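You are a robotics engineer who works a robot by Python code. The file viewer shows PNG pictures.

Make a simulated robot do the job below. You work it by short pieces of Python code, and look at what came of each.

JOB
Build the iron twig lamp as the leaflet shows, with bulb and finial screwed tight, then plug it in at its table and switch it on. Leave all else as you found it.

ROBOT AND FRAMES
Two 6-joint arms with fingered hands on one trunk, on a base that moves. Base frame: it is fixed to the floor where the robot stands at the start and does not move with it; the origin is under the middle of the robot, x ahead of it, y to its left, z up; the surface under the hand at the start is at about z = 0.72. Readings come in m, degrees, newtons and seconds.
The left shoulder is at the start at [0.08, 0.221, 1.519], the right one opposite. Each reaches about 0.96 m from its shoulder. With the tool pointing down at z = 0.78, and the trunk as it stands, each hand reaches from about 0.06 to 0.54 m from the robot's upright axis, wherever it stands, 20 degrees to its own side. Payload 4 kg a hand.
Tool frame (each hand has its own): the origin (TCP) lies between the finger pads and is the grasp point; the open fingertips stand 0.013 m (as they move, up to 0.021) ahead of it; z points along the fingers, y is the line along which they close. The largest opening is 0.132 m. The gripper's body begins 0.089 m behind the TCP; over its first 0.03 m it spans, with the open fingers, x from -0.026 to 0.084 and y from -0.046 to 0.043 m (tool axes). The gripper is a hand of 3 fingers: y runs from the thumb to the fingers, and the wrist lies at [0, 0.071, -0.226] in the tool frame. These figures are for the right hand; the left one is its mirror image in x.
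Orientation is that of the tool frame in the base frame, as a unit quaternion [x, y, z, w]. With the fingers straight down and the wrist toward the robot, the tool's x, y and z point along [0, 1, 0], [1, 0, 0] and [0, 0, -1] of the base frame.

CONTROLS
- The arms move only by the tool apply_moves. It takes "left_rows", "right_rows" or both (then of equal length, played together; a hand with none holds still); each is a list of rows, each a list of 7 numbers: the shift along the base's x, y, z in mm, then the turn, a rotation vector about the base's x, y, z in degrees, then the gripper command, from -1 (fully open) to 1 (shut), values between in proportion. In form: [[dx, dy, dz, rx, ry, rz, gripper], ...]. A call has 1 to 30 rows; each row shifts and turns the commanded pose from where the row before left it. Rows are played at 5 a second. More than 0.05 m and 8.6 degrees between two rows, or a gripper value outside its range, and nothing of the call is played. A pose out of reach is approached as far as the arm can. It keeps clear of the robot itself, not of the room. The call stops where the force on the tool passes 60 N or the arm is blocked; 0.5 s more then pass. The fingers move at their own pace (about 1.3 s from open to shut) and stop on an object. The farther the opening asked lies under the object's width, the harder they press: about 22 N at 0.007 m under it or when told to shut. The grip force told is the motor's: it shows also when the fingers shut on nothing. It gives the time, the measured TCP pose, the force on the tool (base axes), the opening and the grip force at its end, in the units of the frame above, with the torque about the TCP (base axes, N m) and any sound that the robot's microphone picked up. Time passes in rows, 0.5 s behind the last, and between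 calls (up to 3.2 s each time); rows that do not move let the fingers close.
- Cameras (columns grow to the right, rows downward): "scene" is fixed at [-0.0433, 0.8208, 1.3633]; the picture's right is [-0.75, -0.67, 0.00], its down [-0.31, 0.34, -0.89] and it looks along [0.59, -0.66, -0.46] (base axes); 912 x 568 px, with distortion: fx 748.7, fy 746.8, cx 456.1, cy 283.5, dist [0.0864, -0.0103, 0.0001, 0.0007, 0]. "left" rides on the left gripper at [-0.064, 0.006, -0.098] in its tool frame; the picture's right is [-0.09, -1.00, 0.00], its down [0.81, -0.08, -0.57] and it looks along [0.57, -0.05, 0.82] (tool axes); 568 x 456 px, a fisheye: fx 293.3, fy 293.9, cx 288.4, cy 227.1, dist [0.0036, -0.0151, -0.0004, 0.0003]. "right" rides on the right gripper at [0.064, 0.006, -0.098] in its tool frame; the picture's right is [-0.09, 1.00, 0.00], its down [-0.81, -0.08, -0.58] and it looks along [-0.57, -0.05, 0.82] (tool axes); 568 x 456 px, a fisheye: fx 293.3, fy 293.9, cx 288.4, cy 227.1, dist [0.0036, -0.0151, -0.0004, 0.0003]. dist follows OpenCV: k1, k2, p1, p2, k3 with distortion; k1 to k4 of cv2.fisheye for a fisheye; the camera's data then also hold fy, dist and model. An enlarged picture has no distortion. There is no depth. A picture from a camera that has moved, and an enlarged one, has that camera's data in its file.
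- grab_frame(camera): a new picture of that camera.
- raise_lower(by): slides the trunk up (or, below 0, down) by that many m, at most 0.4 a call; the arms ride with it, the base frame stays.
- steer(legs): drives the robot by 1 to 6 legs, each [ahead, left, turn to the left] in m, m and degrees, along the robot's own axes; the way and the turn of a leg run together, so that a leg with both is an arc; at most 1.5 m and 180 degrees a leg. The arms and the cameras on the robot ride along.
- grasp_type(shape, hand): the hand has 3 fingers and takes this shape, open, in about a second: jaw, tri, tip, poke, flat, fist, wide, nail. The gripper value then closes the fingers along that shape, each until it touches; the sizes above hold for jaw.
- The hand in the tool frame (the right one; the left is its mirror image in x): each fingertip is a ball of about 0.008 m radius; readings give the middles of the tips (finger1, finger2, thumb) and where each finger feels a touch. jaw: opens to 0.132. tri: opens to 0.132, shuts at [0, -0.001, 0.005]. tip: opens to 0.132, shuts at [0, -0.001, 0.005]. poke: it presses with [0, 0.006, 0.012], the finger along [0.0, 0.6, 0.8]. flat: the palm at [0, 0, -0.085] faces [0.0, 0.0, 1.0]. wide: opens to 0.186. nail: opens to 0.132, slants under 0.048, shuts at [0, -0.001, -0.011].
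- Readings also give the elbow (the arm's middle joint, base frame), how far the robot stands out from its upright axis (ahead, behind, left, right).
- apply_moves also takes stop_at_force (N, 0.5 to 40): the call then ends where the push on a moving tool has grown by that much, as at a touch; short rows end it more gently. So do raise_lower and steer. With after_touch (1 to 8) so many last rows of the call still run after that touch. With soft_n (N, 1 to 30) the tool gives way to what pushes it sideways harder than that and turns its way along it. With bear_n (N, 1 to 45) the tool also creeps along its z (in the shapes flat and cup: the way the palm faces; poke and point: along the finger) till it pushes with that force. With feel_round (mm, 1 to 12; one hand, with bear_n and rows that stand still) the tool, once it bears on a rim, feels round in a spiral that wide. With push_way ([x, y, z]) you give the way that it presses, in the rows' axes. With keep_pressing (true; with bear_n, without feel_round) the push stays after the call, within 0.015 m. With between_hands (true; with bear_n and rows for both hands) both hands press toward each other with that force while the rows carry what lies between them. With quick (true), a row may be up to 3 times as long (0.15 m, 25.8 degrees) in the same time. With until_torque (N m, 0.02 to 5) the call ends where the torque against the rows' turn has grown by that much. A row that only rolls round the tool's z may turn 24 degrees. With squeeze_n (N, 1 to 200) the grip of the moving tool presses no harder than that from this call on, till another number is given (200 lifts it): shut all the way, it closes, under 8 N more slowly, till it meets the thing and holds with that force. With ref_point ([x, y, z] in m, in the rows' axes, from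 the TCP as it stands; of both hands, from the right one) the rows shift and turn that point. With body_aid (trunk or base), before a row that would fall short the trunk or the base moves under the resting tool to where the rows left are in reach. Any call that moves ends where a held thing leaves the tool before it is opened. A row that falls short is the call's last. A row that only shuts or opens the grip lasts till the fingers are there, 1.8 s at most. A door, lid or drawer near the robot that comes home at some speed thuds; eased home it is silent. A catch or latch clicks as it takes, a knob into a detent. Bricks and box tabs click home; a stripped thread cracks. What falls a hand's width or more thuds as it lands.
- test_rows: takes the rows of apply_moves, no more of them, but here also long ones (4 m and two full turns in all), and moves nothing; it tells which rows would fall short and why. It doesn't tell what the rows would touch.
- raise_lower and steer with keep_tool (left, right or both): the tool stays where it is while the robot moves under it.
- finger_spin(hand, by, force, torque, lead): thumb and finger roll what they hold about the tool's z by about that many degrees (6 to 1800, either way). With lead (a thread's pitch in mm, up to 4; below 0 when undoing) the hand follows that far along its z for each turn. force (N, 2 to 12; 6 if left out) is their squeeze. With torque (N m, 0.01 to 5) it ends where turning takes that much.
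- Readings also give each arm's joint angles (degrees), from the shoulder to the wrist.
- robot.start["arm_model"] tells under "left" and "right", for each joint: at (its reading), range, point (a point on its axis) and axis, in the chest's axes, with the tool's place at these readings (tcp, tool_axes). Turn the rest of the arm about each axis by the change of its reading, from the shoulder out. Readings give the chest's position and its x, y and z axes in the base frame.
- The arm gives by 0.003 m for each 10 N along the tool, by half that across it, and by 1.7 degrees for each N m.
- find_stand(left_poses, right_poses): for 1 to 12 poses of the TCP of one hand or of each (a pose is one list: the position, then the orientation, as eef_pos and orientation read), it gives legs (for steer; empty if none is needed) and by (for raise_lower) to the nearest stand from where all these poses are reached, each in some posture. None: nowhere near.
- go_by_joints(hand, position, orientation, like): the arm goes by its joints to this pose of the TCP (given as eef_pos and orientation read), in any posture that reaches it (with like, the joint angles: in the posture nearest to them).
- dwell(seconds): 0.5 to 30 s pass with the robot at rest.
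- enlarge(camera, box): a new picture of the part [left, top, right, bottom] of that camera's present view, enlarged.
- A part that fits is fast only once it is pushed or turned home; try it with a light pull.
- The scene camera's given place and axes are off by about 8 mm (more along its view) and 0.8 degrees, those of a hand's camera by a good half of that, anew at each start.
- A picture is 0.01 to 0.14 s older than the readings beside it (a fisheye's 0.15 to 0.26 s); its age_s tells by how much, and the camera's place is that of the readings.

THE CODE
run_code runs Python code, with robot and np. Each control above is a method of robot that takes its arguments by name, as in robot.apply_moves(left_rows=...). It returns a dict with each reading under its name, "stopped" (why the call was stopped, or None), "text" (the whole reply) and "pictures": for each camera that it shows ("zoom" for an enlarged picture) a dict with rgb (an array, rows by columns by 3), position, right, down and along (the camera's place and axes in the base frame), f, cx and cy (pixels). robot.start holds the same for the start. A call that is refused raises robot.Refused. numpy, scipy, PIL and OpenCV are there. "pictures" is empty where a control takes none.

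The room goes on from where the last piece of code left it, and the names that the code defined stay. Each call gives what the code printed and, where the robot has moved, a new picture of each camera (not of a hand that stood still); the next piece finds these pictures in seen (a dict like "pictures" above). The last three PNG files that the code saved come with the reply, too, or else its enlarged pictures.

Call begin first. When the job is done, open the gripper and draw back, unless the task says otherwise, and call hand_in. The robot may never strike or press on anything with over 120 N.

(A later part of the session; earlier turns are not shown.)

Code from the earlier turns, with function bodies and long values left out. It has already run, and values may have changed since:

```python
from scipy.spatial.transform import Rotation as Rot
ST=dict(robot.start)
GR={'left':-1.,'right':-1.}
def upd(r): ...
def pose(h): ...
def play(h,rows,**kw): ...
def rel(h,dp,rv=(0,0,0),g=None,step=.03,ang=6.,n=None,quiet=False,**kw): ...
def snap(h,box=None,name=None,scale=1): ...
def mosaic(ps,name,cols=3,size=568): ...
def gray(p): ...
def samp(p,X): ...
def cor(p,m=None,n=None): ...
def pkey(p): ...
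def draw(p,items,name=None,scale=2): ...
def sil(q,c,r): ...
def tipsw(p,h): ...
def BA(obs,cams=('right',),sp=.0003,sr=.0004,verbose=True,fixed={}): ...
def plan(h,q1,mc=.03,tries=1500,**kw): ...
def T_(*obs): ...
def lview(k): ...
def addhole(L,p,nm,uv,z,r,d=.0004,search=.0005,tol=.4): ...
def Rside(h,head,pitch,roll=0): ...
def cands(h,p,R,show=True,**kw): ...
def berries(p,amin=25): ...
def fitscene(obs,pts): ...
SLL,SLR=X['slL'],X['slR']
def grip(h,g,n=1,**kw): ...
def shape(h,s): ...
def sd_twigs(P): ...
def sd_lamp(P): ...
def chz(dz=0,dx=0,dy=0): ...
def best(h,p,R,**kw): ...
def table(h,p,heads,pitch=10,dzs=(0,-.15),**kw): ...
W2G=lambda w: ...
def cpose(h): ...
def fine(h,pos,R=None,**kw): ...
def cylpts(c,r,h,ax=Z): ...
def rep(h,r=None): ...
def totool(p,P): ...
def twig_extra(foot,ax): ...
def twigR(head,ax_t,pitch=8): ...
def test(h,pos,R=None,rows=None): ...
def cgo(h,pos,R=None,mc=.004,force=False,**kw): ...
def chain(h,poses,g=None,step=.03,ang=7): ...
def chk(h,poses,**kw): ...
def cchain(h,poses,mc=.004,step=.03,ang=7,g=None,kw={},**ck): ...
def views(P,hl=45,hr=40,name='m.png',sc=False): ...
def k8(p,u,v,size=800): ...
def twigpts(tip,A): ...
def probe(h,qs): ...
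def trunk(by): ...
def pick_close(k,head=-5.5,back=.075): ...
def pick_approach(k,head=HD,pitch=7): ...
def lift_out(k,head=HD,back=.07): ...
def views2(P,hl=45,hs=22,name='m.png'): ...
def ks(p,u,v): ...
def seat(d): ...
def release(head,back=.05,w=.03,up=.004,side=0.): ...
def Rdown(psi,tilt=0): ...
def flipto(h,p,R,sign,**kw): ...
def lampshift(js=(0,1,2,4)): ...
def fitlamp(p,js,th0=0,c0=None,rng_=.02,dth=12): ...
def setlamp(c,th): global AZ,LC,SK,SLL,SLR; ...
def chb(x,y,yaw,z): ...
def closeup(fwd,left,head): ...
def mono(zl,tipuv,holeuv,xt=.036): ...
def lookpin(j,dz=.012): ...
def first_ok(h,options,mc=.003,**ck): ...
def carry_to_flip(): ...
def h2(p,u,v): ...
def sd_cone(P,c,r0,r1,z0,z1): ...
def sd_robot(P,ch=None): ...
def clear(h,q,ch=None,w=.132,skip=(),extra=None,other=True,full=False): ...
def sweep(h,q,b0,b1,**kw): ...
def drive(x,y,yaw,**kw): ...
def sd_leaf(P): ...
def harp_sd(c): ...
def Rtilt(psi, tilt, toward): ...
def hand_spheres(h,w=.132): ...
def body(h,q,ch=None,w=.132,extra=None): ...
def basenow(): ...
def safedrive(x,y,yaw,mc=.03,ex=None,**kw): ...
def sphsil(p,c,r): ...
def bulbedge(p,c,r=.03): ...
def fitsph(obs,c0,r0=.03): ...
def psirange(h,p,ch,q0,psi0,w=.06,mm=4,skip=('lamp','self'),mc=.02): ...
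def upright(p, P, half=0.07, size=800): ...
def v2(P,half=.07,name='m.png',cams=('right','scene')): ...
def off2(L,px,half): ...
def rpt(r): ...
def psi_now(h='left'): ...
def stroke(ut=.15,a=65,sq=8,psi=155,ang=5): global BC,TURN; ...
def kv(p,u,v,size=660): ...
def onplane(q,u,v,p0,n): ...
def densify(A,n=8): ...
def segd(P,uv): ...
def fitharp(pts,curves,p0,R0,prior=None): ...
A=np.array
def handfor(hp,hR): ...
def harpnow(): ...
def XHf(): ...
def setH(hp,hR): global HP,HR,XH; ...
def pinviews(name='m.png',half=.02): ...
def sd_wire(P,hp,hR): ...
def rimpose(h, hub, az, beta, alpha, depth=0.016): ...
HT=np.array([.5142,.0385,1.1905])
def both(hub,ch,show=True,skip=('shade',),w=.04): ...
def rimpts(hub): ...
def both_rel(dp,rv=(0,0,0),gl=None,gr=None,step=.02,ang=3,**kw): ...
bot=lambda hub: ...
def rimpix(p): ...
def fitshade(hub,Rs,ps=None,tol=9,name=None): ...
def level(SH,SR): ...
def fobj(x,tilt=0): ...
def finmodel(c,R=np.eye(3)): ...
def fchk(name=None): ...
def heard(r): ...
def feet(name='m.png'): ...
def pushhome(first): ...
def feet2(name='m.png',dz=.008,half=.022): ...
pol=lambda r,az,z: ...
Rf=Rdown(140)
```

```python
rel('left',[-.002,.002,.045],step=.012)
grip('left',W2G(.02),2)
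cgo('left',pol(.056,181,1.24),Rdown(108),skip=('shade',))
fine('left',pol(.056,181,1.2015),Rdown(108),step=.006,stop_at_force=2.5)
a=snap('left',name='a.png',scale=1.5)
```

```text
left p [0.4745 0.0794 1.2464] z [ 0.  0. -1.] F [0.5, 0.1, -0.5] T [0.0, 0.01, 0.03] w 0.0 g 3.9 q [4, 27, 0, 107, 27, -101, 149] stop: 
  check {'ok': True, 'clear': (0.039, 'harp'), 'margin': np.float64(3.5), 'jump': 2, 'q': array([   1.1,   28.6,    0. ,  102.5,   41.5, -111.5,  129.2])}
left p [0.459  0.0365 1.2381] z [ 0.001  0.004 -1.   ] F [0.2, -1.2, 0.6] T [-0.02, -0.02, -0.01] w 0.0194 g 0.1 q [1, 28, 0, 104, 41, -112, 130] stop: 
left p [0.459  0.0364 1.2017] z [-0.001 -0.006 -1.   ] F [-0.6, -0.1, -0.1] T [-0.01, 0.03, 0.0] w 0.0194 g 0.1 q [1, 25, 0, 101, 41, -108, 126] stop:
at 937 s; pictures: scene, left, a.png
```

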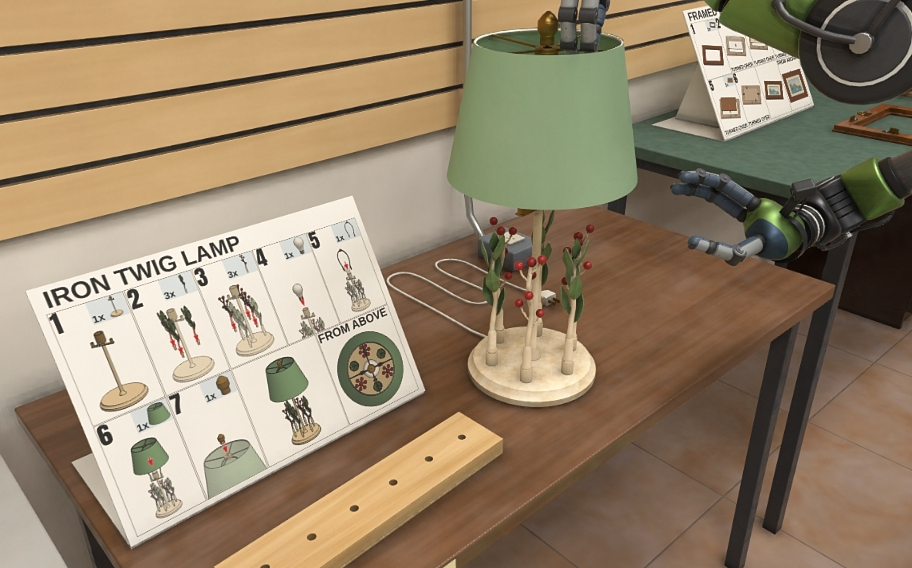

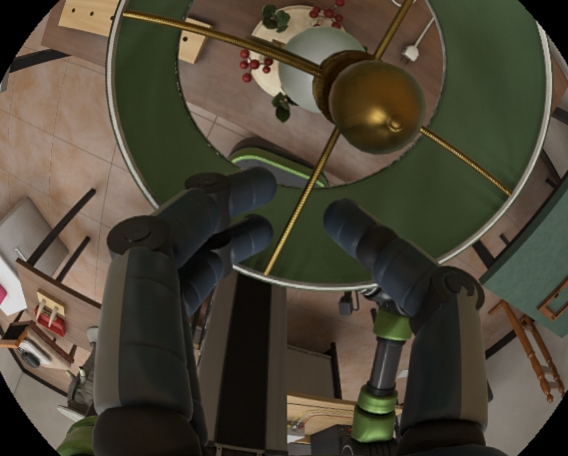

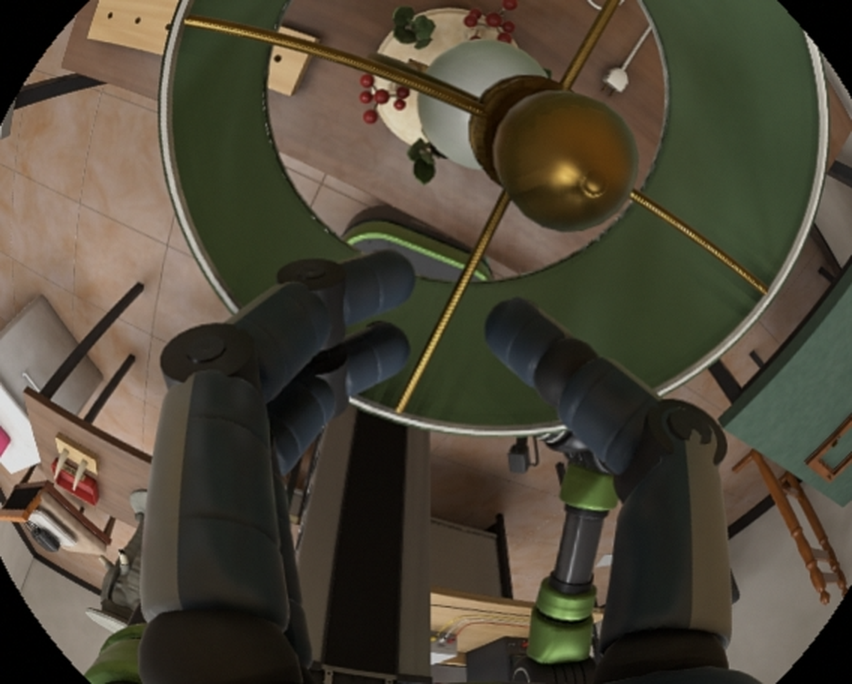

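```python
def arc(h,a0,a1,p0,p1,r=.056,n=20,**kw):
    rows=[];
    for i in range(n):
        d=pol(r,a0+(a1-a0)*(i+1)/n,0)-pol(r,a0+(a1-a0)*i/n,0);rows.append([float(d[0]*1000),float(d[1]*1000),0.,0.,0.,(p1-p0)/n,GR[h]])
    r_=play(h,rows,**kw);rep(h);return r_
arc('left',181,235,108,140,stop_at_force=3)
a=snap('left',name='a.png',scale=1.5)
```

```text
left p [ 0.4819 -0.0084  1.2012] z [ 0.001 -0.006 -1.   ] F [1.0, 0.2, -0.8] T [0.02, -0.02, -0.04] w 0.0195 g 0.0 q [-7, 25, 0, 102, 21, -92, 154] stop:
at 942 s; pictures: scene, left, a.png
```

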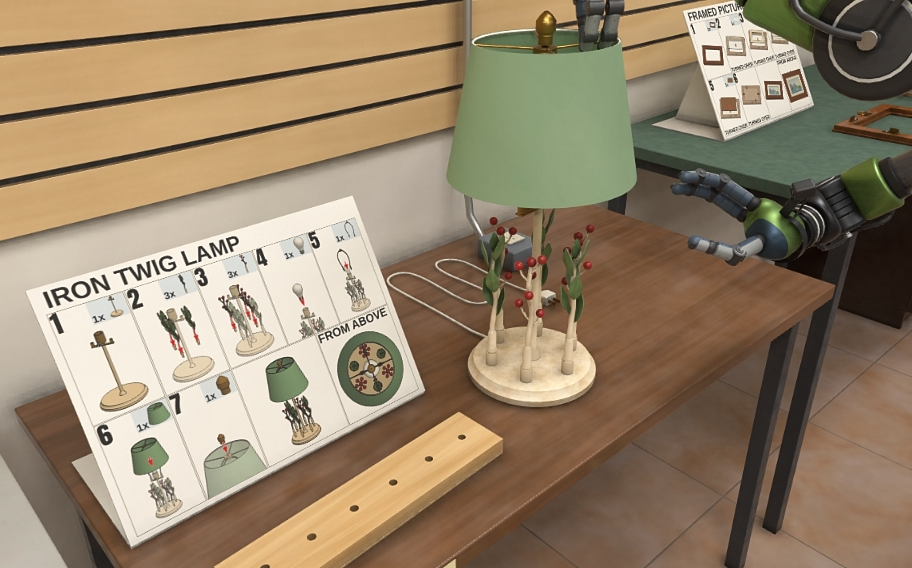

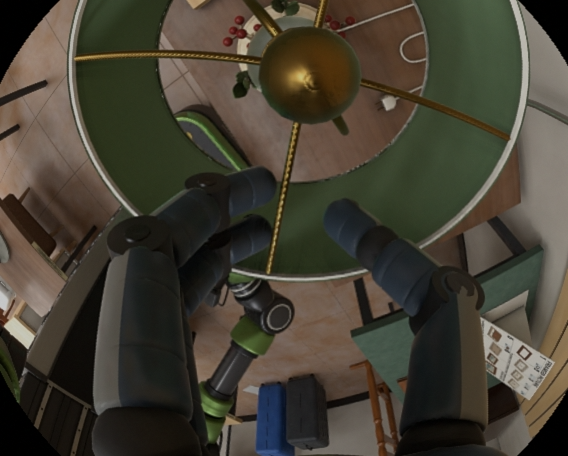

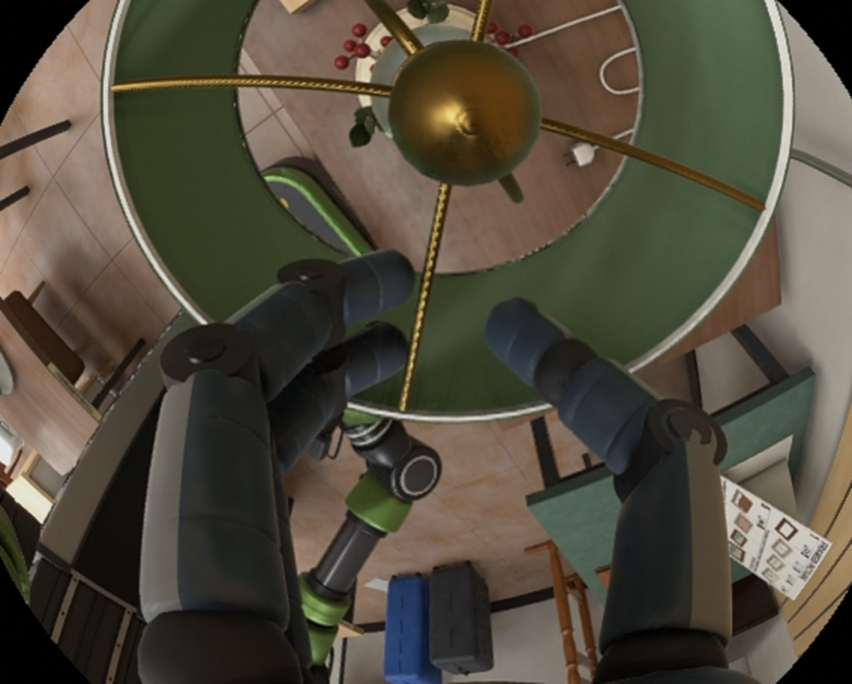

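```python
rel('left',[.002,-.002,.06],step=.012)
grip('left',W2G(.04),2);print(ST['left_fingertips'])
Rp=Rdown(150);TH=A(ST['left_fingertips'][2])*[0,1,1]
thumb=HT+[0,-.0265,-.002]
cgo('left',thumb-Rp@TH+[0,0,.065],Rp,skip=('shade',))
W1,W2=v2(HT+[0,0,.02],.04,cams=('left','scene'))
```

```text
left p [ 0.4844 -0.0109  1.2609] z [ 0.001 -0.006 -1.   ] F [0.6, 0.1, 0.7] T [-0.03, -0.01, -0.01] w 0.0195 g 0.0 q [-7, 30, 0, 105, 22, -99, 157] stop: 
[[-0.0119, 0.0278, 0.005], [0.0127, 0.0287, 0.0056], [0.0006, -0.0294, 0.0038]]
  check {'ok': True, 'clear': (0.043, 'harp'), 'margin': np.float64(10.7), 'jump': 1, 'q': array([ -3.8,  29.2,   0. , 105.1,  16.8, -97.1, 161.3])}
left p [0.4892 0.0281 1.2575] z [-0.002  0.003 -1.   ] F [-0.5, 0.2, -1.1] T [0.03, -0.01, -0.04] w 0.0387 g 0.1 q [-4, 29, 0, 106, 16, -98, 162] stop:
at 945 s; pictures: scene, left, m.png
```

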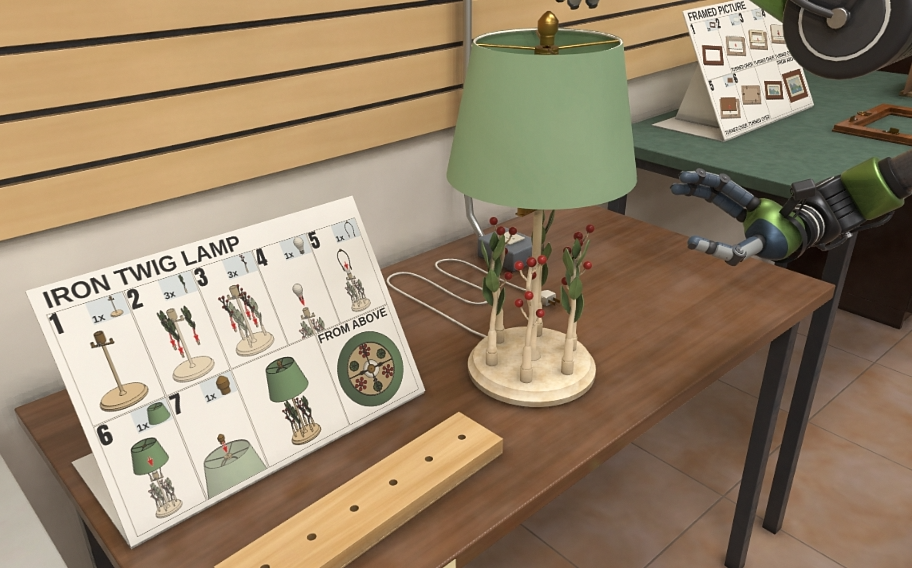

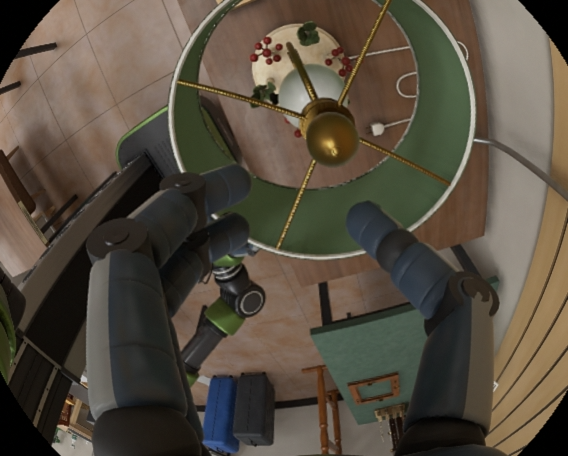

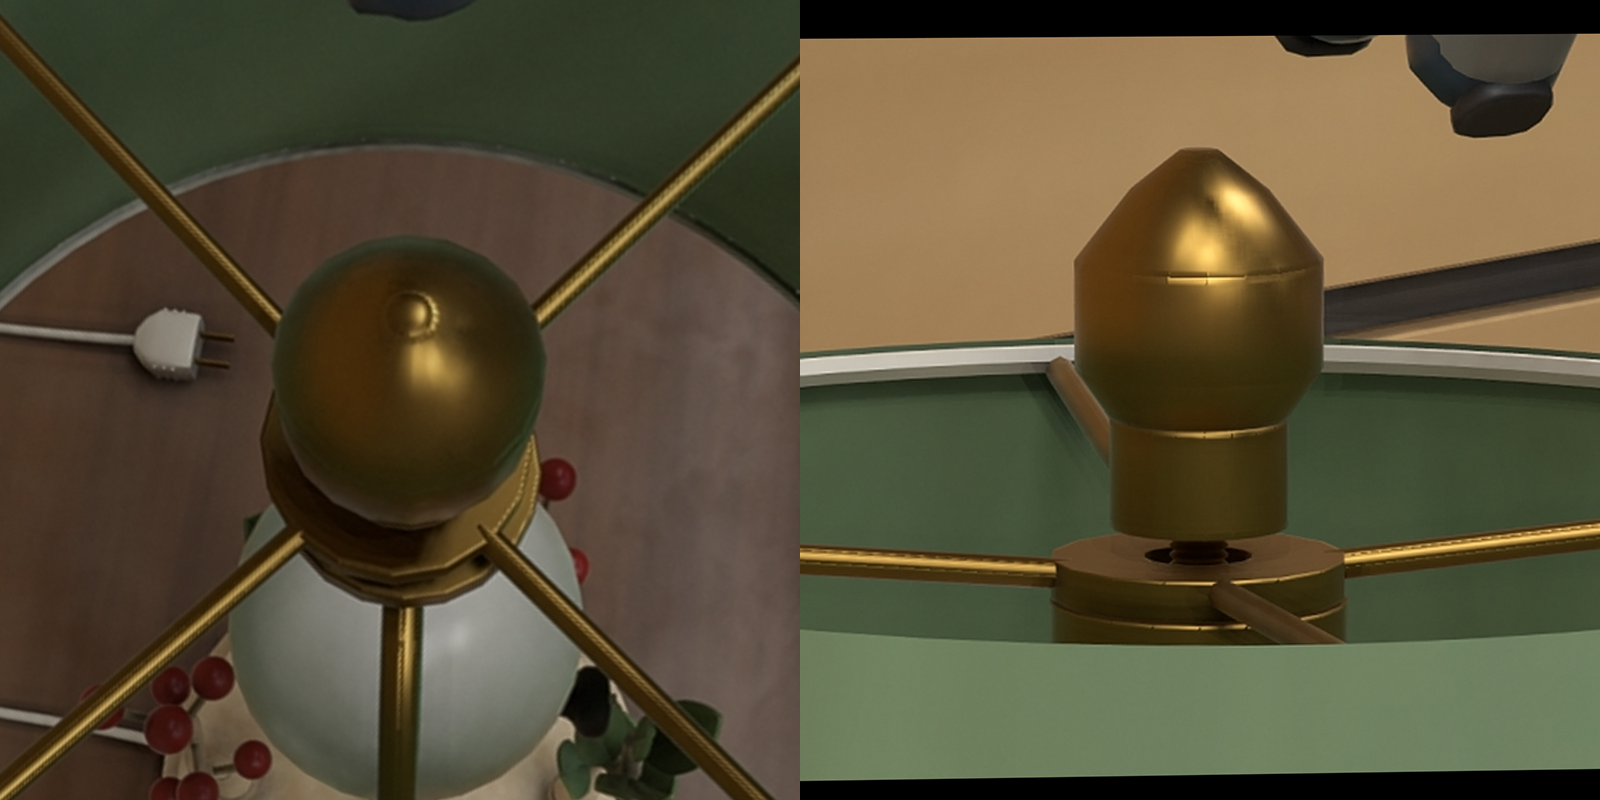

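```python
tp=thumb-Rp@TH+[-.0008,0,0]
fine('left',tp+[0,0,.012],Rp,step=.008,stop_at_force=3)
r=rel('left',[0,0,-.018],step=.0015,stop_at_force=3);print(heard(r))
W1,W2=v2(HT+[0,-.02,.0],.04,cams=('left','scene'))
```

```text
left p [0.4863 0.0264 1.2021] z [-0.003  0.005 -1.   ] F [-0.4, 0.0, -0.1] T [0.02, -0.05, 0.02] w 0.0387 g 0.0 q [-4, 24, 0, 104, 16, -91, 160] stop: 
left p [0.4863 0.0255 1.1933] z [ 0.002  0.004 -1.   ] F [-0.3, -0.6, 0.1] T [-0.02, -0.04, -0.02] w 0.0396 g 0.0 q [-4, 23, 0, 103, 16, -89, 159] stop: stopped in row 9 (left hand): the force on the tool changed by as much as was asked; the commanded pose now li
    > left_touch: [-, -, [-0.0028, -0.0293, 0.0129]]
    > heard: snap
['heard: snap']
at 950 s; pictures: scene, left, m.png
```

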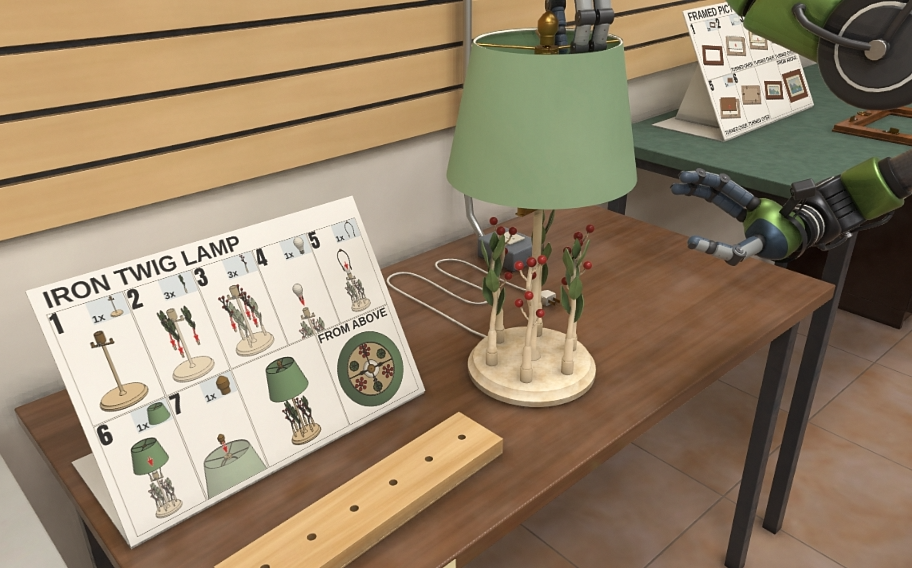

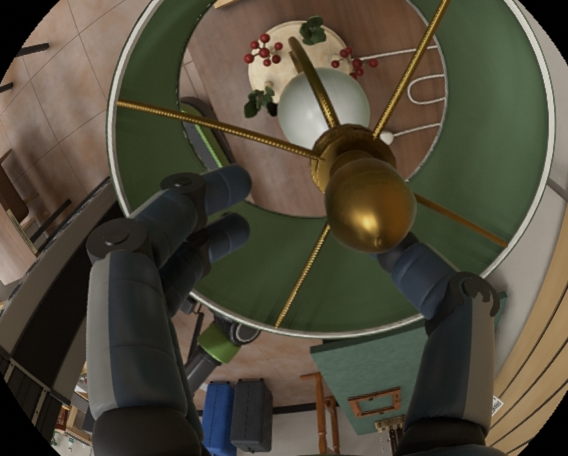

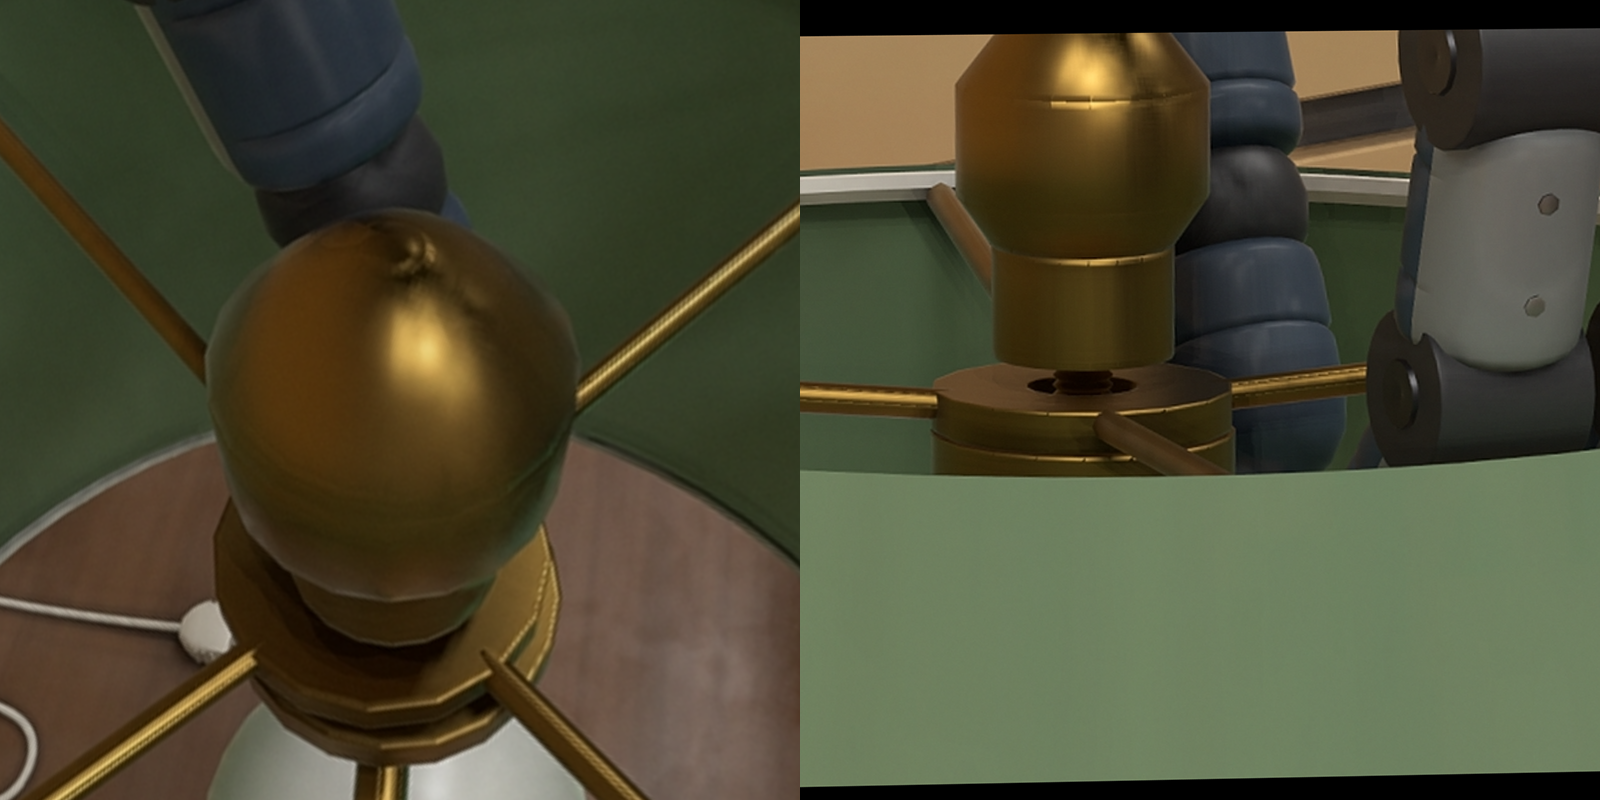

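```python
rel('left',[0,0,.062],step=.012)
FC=A([.5132,.0385,1.2245]);CT=A([.0005,.0015,0]);FT=0
grip('left',W2G(.032),1)
R=Rdown(157);fine('left',FC-R@CT+[0,0,.03],R);fine('left',FC-R@CT,R,step=.008,stop_at_force=2.5)
def fstroke(a=52,psi=157,sq=3.5,ut=.1,ang=4,go=True,bear=1.5):
    global FC,FT
    H=[]
    if go:
        r=grip('left',W2G(.03),1);H+=heard(r);R=Rdown(psi);r=fine('left',FC-R@CT,R,ang=8,quiet=True);H+=heard(r)
    r=grip('left',1,2,squeeze_n=sq,soft_n=1);H+=heard(r);p0=psi_now();F0=ST['left_contact_force'];pp=ST['left_eef_pos']
    r=rel('left',[0,0,0],[0,0,-a],ang=ang,quiet=True,soft_n=1,bear_n=bear,until_torque=ut,ref_point=[float(x) for x in pose('left')[1]@CT]);H+=heard(r)
    d=p0-psi_now();FT+=d;FC[2]-=d/360*.001
    print('turn',round(d,1),'tot',round(FT),'p0',pp,'F0',F0,'F',ST['left_contact_force'],'Tz',ST['left_torque'][2],'p',ST['left_eef_pos'],'z',pose('left')[1][:2,2].round(3),'w',ST['left_width'],H,(r['stopped'] or '')[:60])
    return r,H
r,H=fstroke(go=False)
def gap(name='m.png'):
    L=v2(HT+[0,0,.012],.018,None,cams=('scene',))+v2(SLR+[0,0,.006],.016,None,cams=('right',))
    if name:mosaic(L,name,2,700)
    return L
gap();
```

```text
left p [0.4864 0.0263 1.2553] z [-0.     0.004 -1.   ] F [-0.9, -0.1, 0.1] T [0.0, 0.03, -0.01] w 0.0392 g 0.2 q [-4, 28, 0, 107, 16, -98, 162] stop: 
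left p [0.5127 0.0403 1.2538] z [ 0.001 -0.002 -1.   ] F [1.2, -0.1, -0.8] T [0.04, -0.01, 0.0] w 0.0334 g 0.0 q [-3, 31, 0, 102, 13, -94, 165] stop: 
left p [0.5177 0.0383 1.2236] z [ 0.002 -0.003 -1.   ] F [0.2, 1.1, -0.7] T [-0.01, 0.0, -0.02] w 0.0334 g 0.0 q [-3, 29, 0, 100, 13, -90, 164] stop: 
turn 51.8 tot 52 p0 [0.5173, 0.0388, 1.2232] F0 [0.5, 0.5, -0.7] F [0.0, -1.1, 0.4] Tz 0.06 p [0.5158, 0.0375, 1.2222] z [ 0.002 -0.002] w 0.0157 ['heard: pop']
at 961 s; pictures: scene, left, m.png
```

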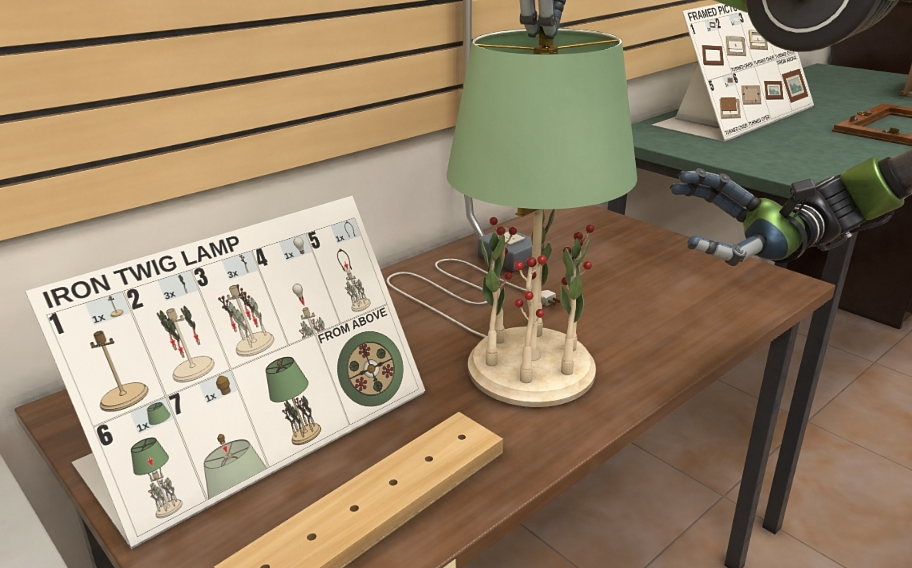

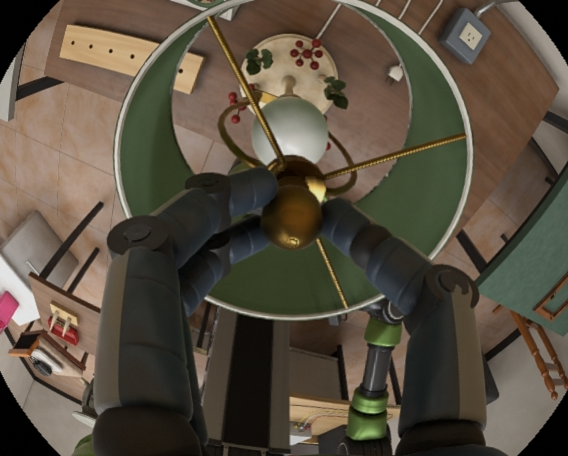

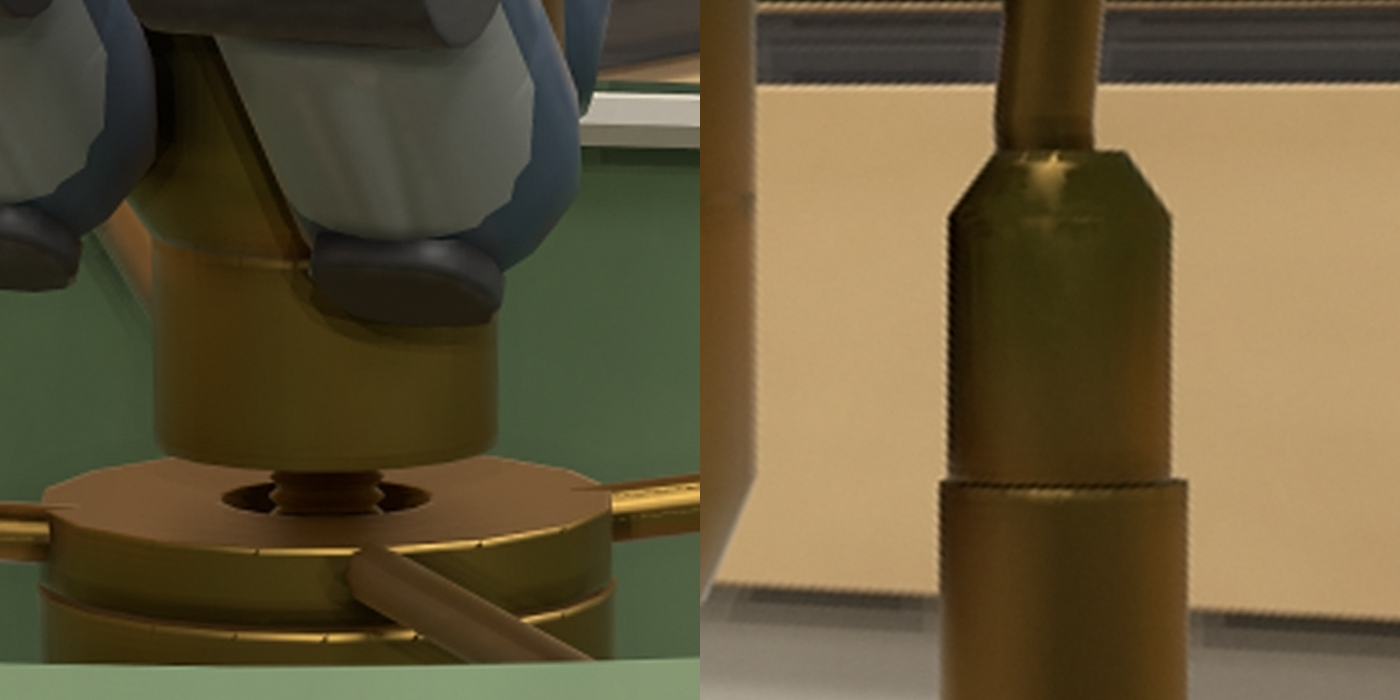

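```python
L=gap('a.png');L2=feet('b.png');p=snap('scene',None,'c.png',1.5)
print(ST['text'])
```

```text
clock: 960.7
left_eef_pos: [0.5158, 0.0375, 1.2222]
left_orientation: [-0.132, 0.991, -0.001, 0.001]
left_contact_force: [0.0, -1.1, 0.4]
left_torque: [0.0, 0.01, 0.06]
left_width: 0.0157
left_grasp_force: 3.2
left_shape: tip
left_fingertips: [[-0.0124, 0.018, 0.0054], [0.012, 0.0183, 0.005], [0.0008, -0.0162, 0.0057]]
left_touch: [[-0.0082, 0.0126, 0.0054], [0.0079, 0.0125, 0.0063], [-0.0004, -0.009, 0.0057]]
left_joint angles: [1.1, 34.8, 0.0, 88.9, 40.8, -107.0, 122.1]
left_elbow: [0.1887, 0.0988, 1.292]
right_eef_pos: [0.349, -0.0725, 0.9872]
right_orientation: [0.49, 0.357, 0.781, -0.151]
right_contact_force: [0.2, -0.7, 0.4]
right_torque: [-0.03, -0.01, 0.03]
right_width: 0.091
right_grasp_force: 0.1
right_shape: tip
right_fingertips: [[0.0117, 0.0531, 0.0068], [-0.0126, 0.0526, 0.0052], [-0.0004, -0.054, 0.0043]]
right_joint angles: [-12.6, 4.4, 0.0, 45.4, 100.7, -72.5, -70.3]
right_elbow: [0.0099, -0.3352, 1.2071]
left joints allow a turn about the tool's z of: [10.0, -60.0]
trunk travel left (down, up): [-0.831, 0.009]
robot x, y, heading: [-0.1356, -0.1301, 0.3]
stands out: [0.74, 0.29, 0.294, 0.306]
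chest position: [-0.1319, -0.1282, 1.5792]
chest axes: [[1.0, 0.0044, -0.0027], [-0.0044, 1.0, -0.0001], [0.0027, 0.0001, 1.0]]
heard: pop
at 961 s; pictures: a.png, b.png, c.png
```

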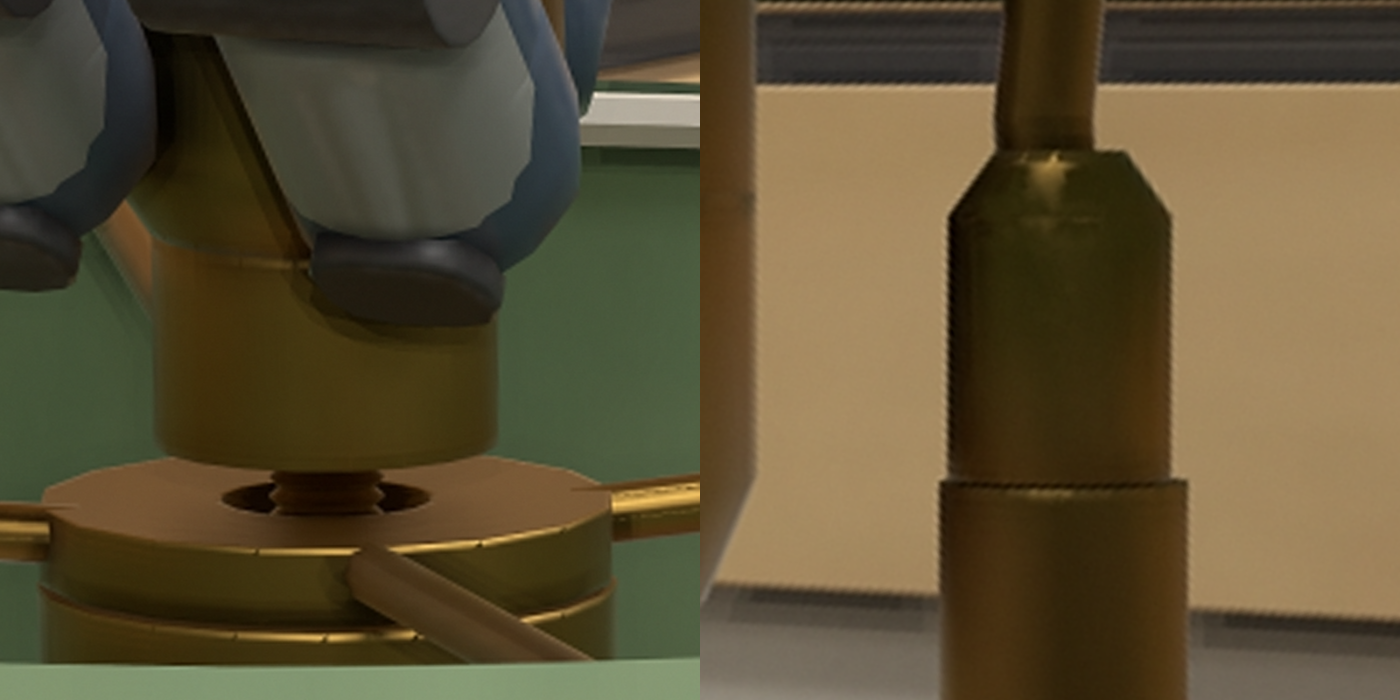

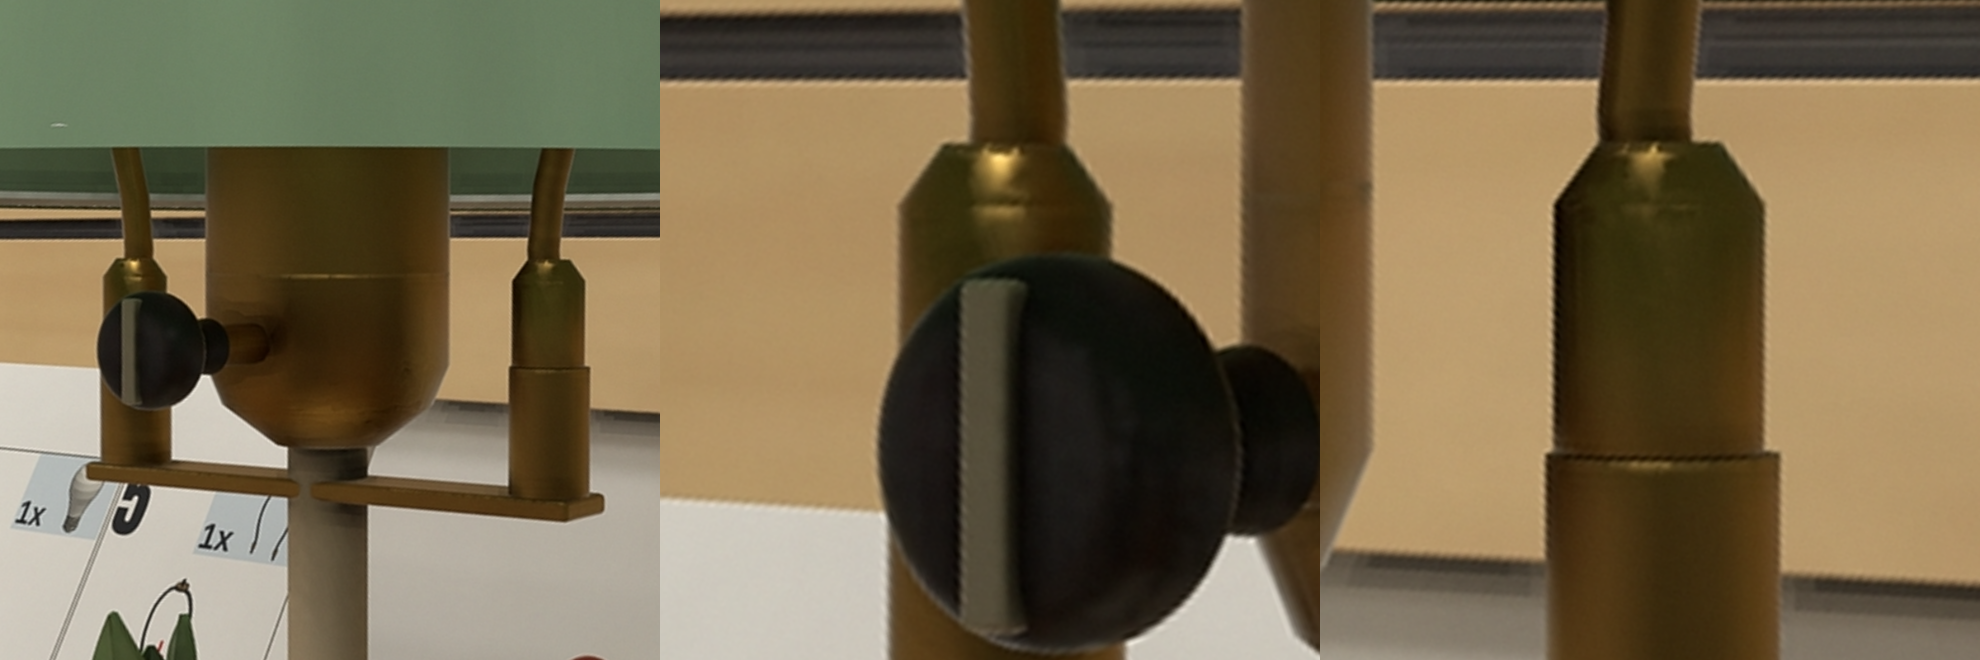

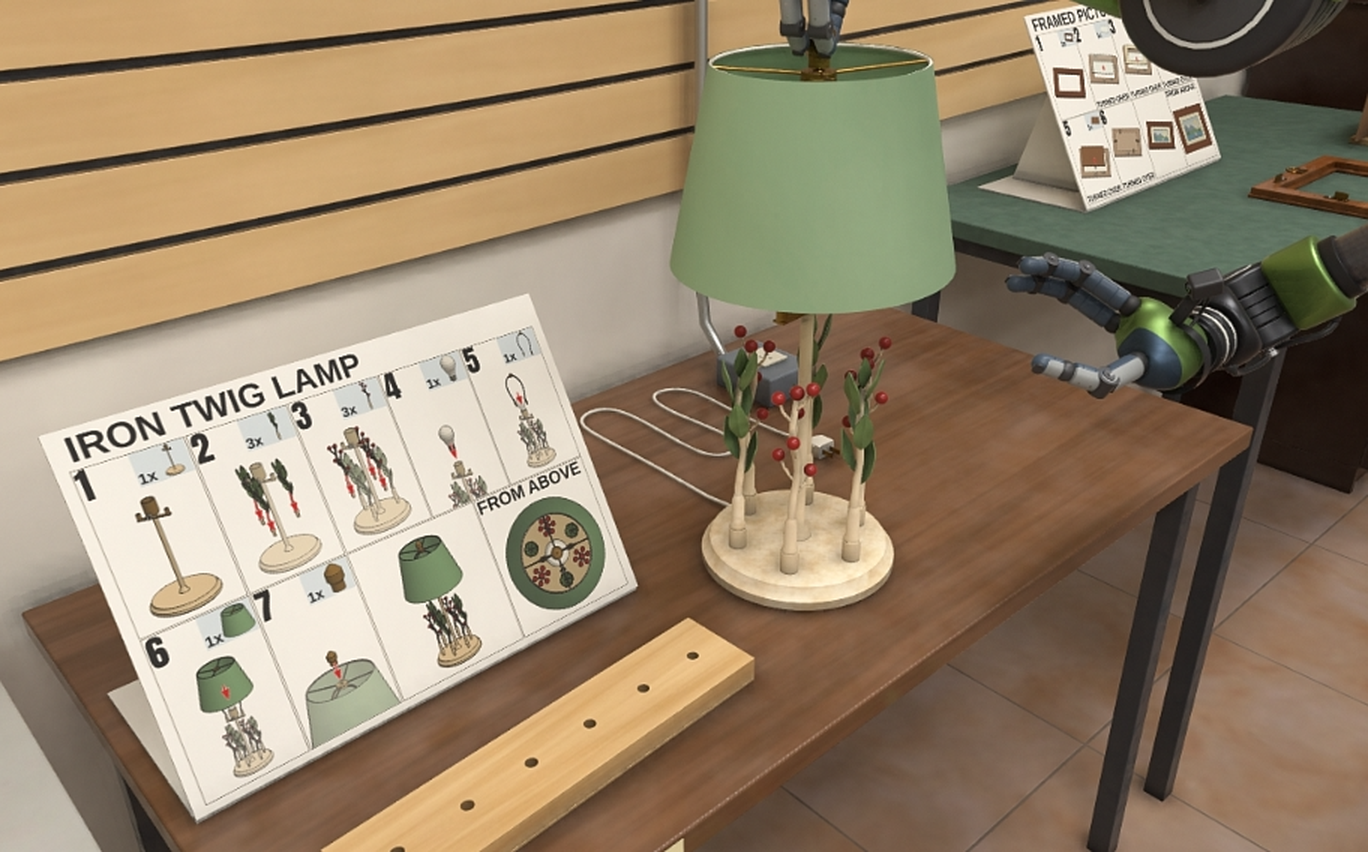

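```python
def centre(h,tp,R,tol=.0006,n=4):
    H=[]
    for i in range(n):
        p,Rc,_=cpose(h);e=A(tp)-p;rv=Rot.from_matrix(R@Rc.T).as_rotvec(degrees=True)
        if np.linalg.norm(e)<tol and np.linalg.norm(rv)<1:break
        r=rel(h,e,rv,ang=8,quiet=True);H+=heard(r)
    return H,e
def fstroke2(a=50,psi=157,sq=3.5,ut=.1,ang=5,bear=1.5):
    r=grip('left',W2G(.032),1);H=heard(r);R=Rdown(psi);h,e=centre('left',FC-R@CT,R);H+=h
    print('  centred',(e*1000).round(1),end=' ')
    r,h=fstroke(a=a,psi=psi,sq=sq,ut=ut,ang=ang,go=False,bear=bear)
    return r,H+h
print(cpose('left')[0])
r=grip('left',W2G(.032),1);rpt(r)
L0=gap(None)
r,H=fstroke2()
L=gap(None)
mosaic(L0+L,'m.png',2,600)
```

```text
[0.5163 0.0371 1.2238]
   >> left joints allow a turn about the tool's z of: [10.0, -60.0]
  centred [-0.1 -0.5  0.8] turn 49.9 tot 102 p0 [0.5146, 0.0383, 1.2237] F0 [0.6, -0.9, 0.0] F [-0.4, -0.4, 1.1] Tz 0.05 p [0.5127, 0.0363, 1.223] z [0.002 0.002] w 0.0157 []
at 969 s; pictures: scene, m.png
```

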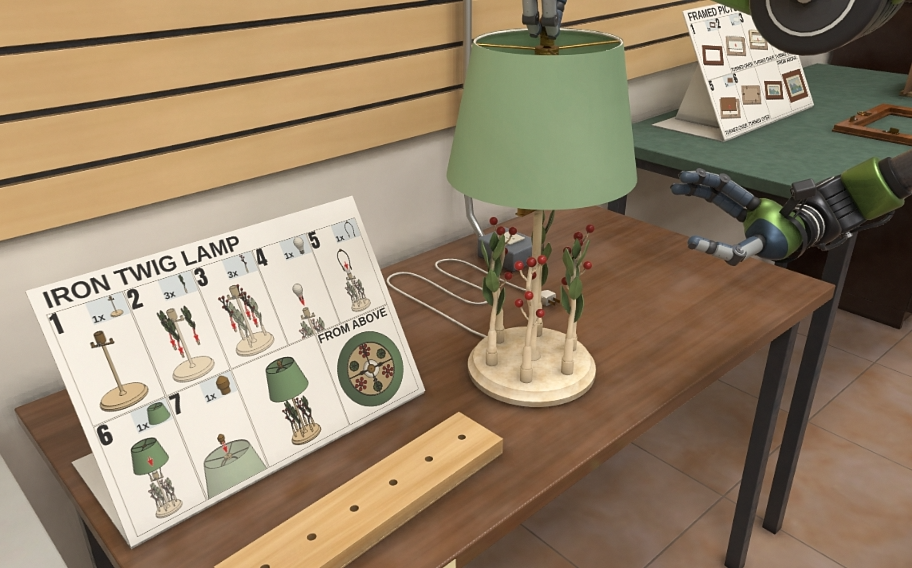

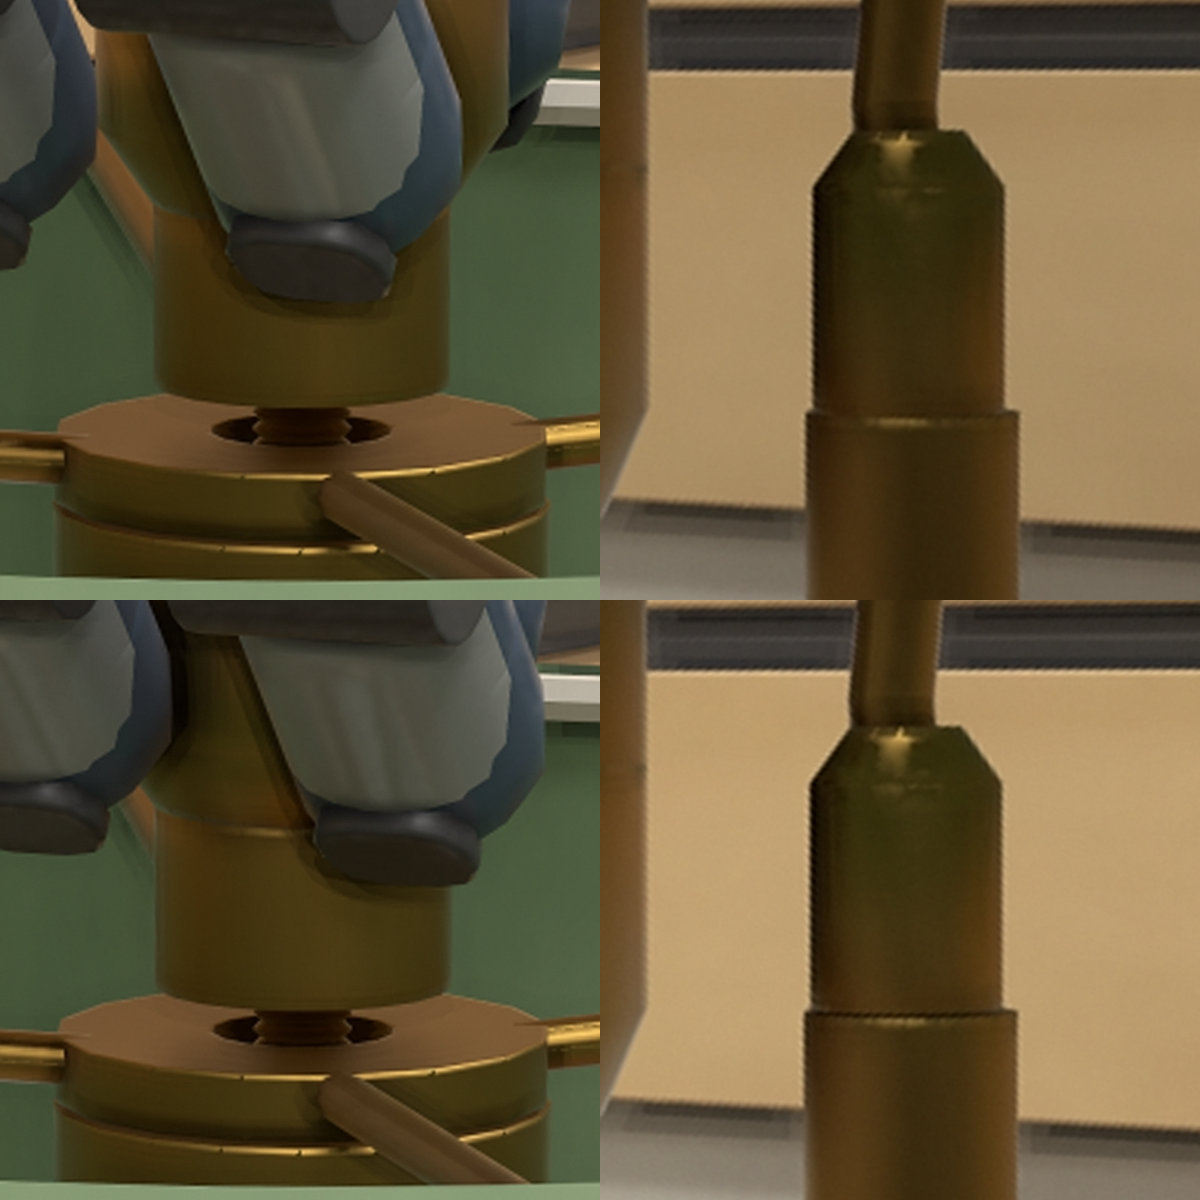

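```python
L0=gap(None)
for i in range(5):
    r,H=fstroke2()
    if H or r['stopped']:break
L=gap(None)
mosaic(L0+L,'m.png',2,600)
```

```text
centred [ 0.2 -1.3  1.5] turn 50.1 tot 152 p0 [0.514, 0.038, 1.2241] F0 [0.4, -0.5, -0.2] F [-0.1, 0.0, 1.9] Tz 0.04 p [0.5138, 0.0377, 1.2228] z [0.005 0.005] w 0.018 [] 
  centred [ 0.4  1.1 -0.2] turn 50.1 tot 202 p0 [0.5145, 0.0381, 1.2226] F0 [-0.2, 0.6, -0.7] F [0.0, -0.7, 1.4] Tz 0.02 p [0.5133, 0.0376, 1.2223] z [0.001 0.004] w 0.0168 [] 
  centred [ 0.6 -0.3  0.5] turn 50.2 tot 252 p0 [0.5146, 0.0384, 1.2234] F0 [0.5, -0.2, -0.8] F [-0.4, -0.2, 1.5] Tz 0.06 p [0.5142, 0.0371, 1.2232] z [-0.009  0.005] w 0.0143 [] 
  centred [-0.6 -1.   0.8] turn 49.9 tot 302 p0 [0.5136, 0.0385, 1.2234] F0 [0.1, -0.5, 0.0] F [-0.2, -0.7, 1.4] Tz 0.03 p [0.5146, 0.0369, 1.2225] z [0.002 0.002] w 0.0176 [] 
  centred [ 2.3  0.1 -1.1] turn 50.0 tot 352 p0 [0.5148, 0.0392, 1.2228] F0 [0.5, 0.3, 1.3] F [-0.3, -1.4, 0.5] Tz 0.03 p [0.5154, 0.0383, 1.2208] z [-0.001  0.004] w 0.017 []
at 1013 s; pictures: scene, m.png
```

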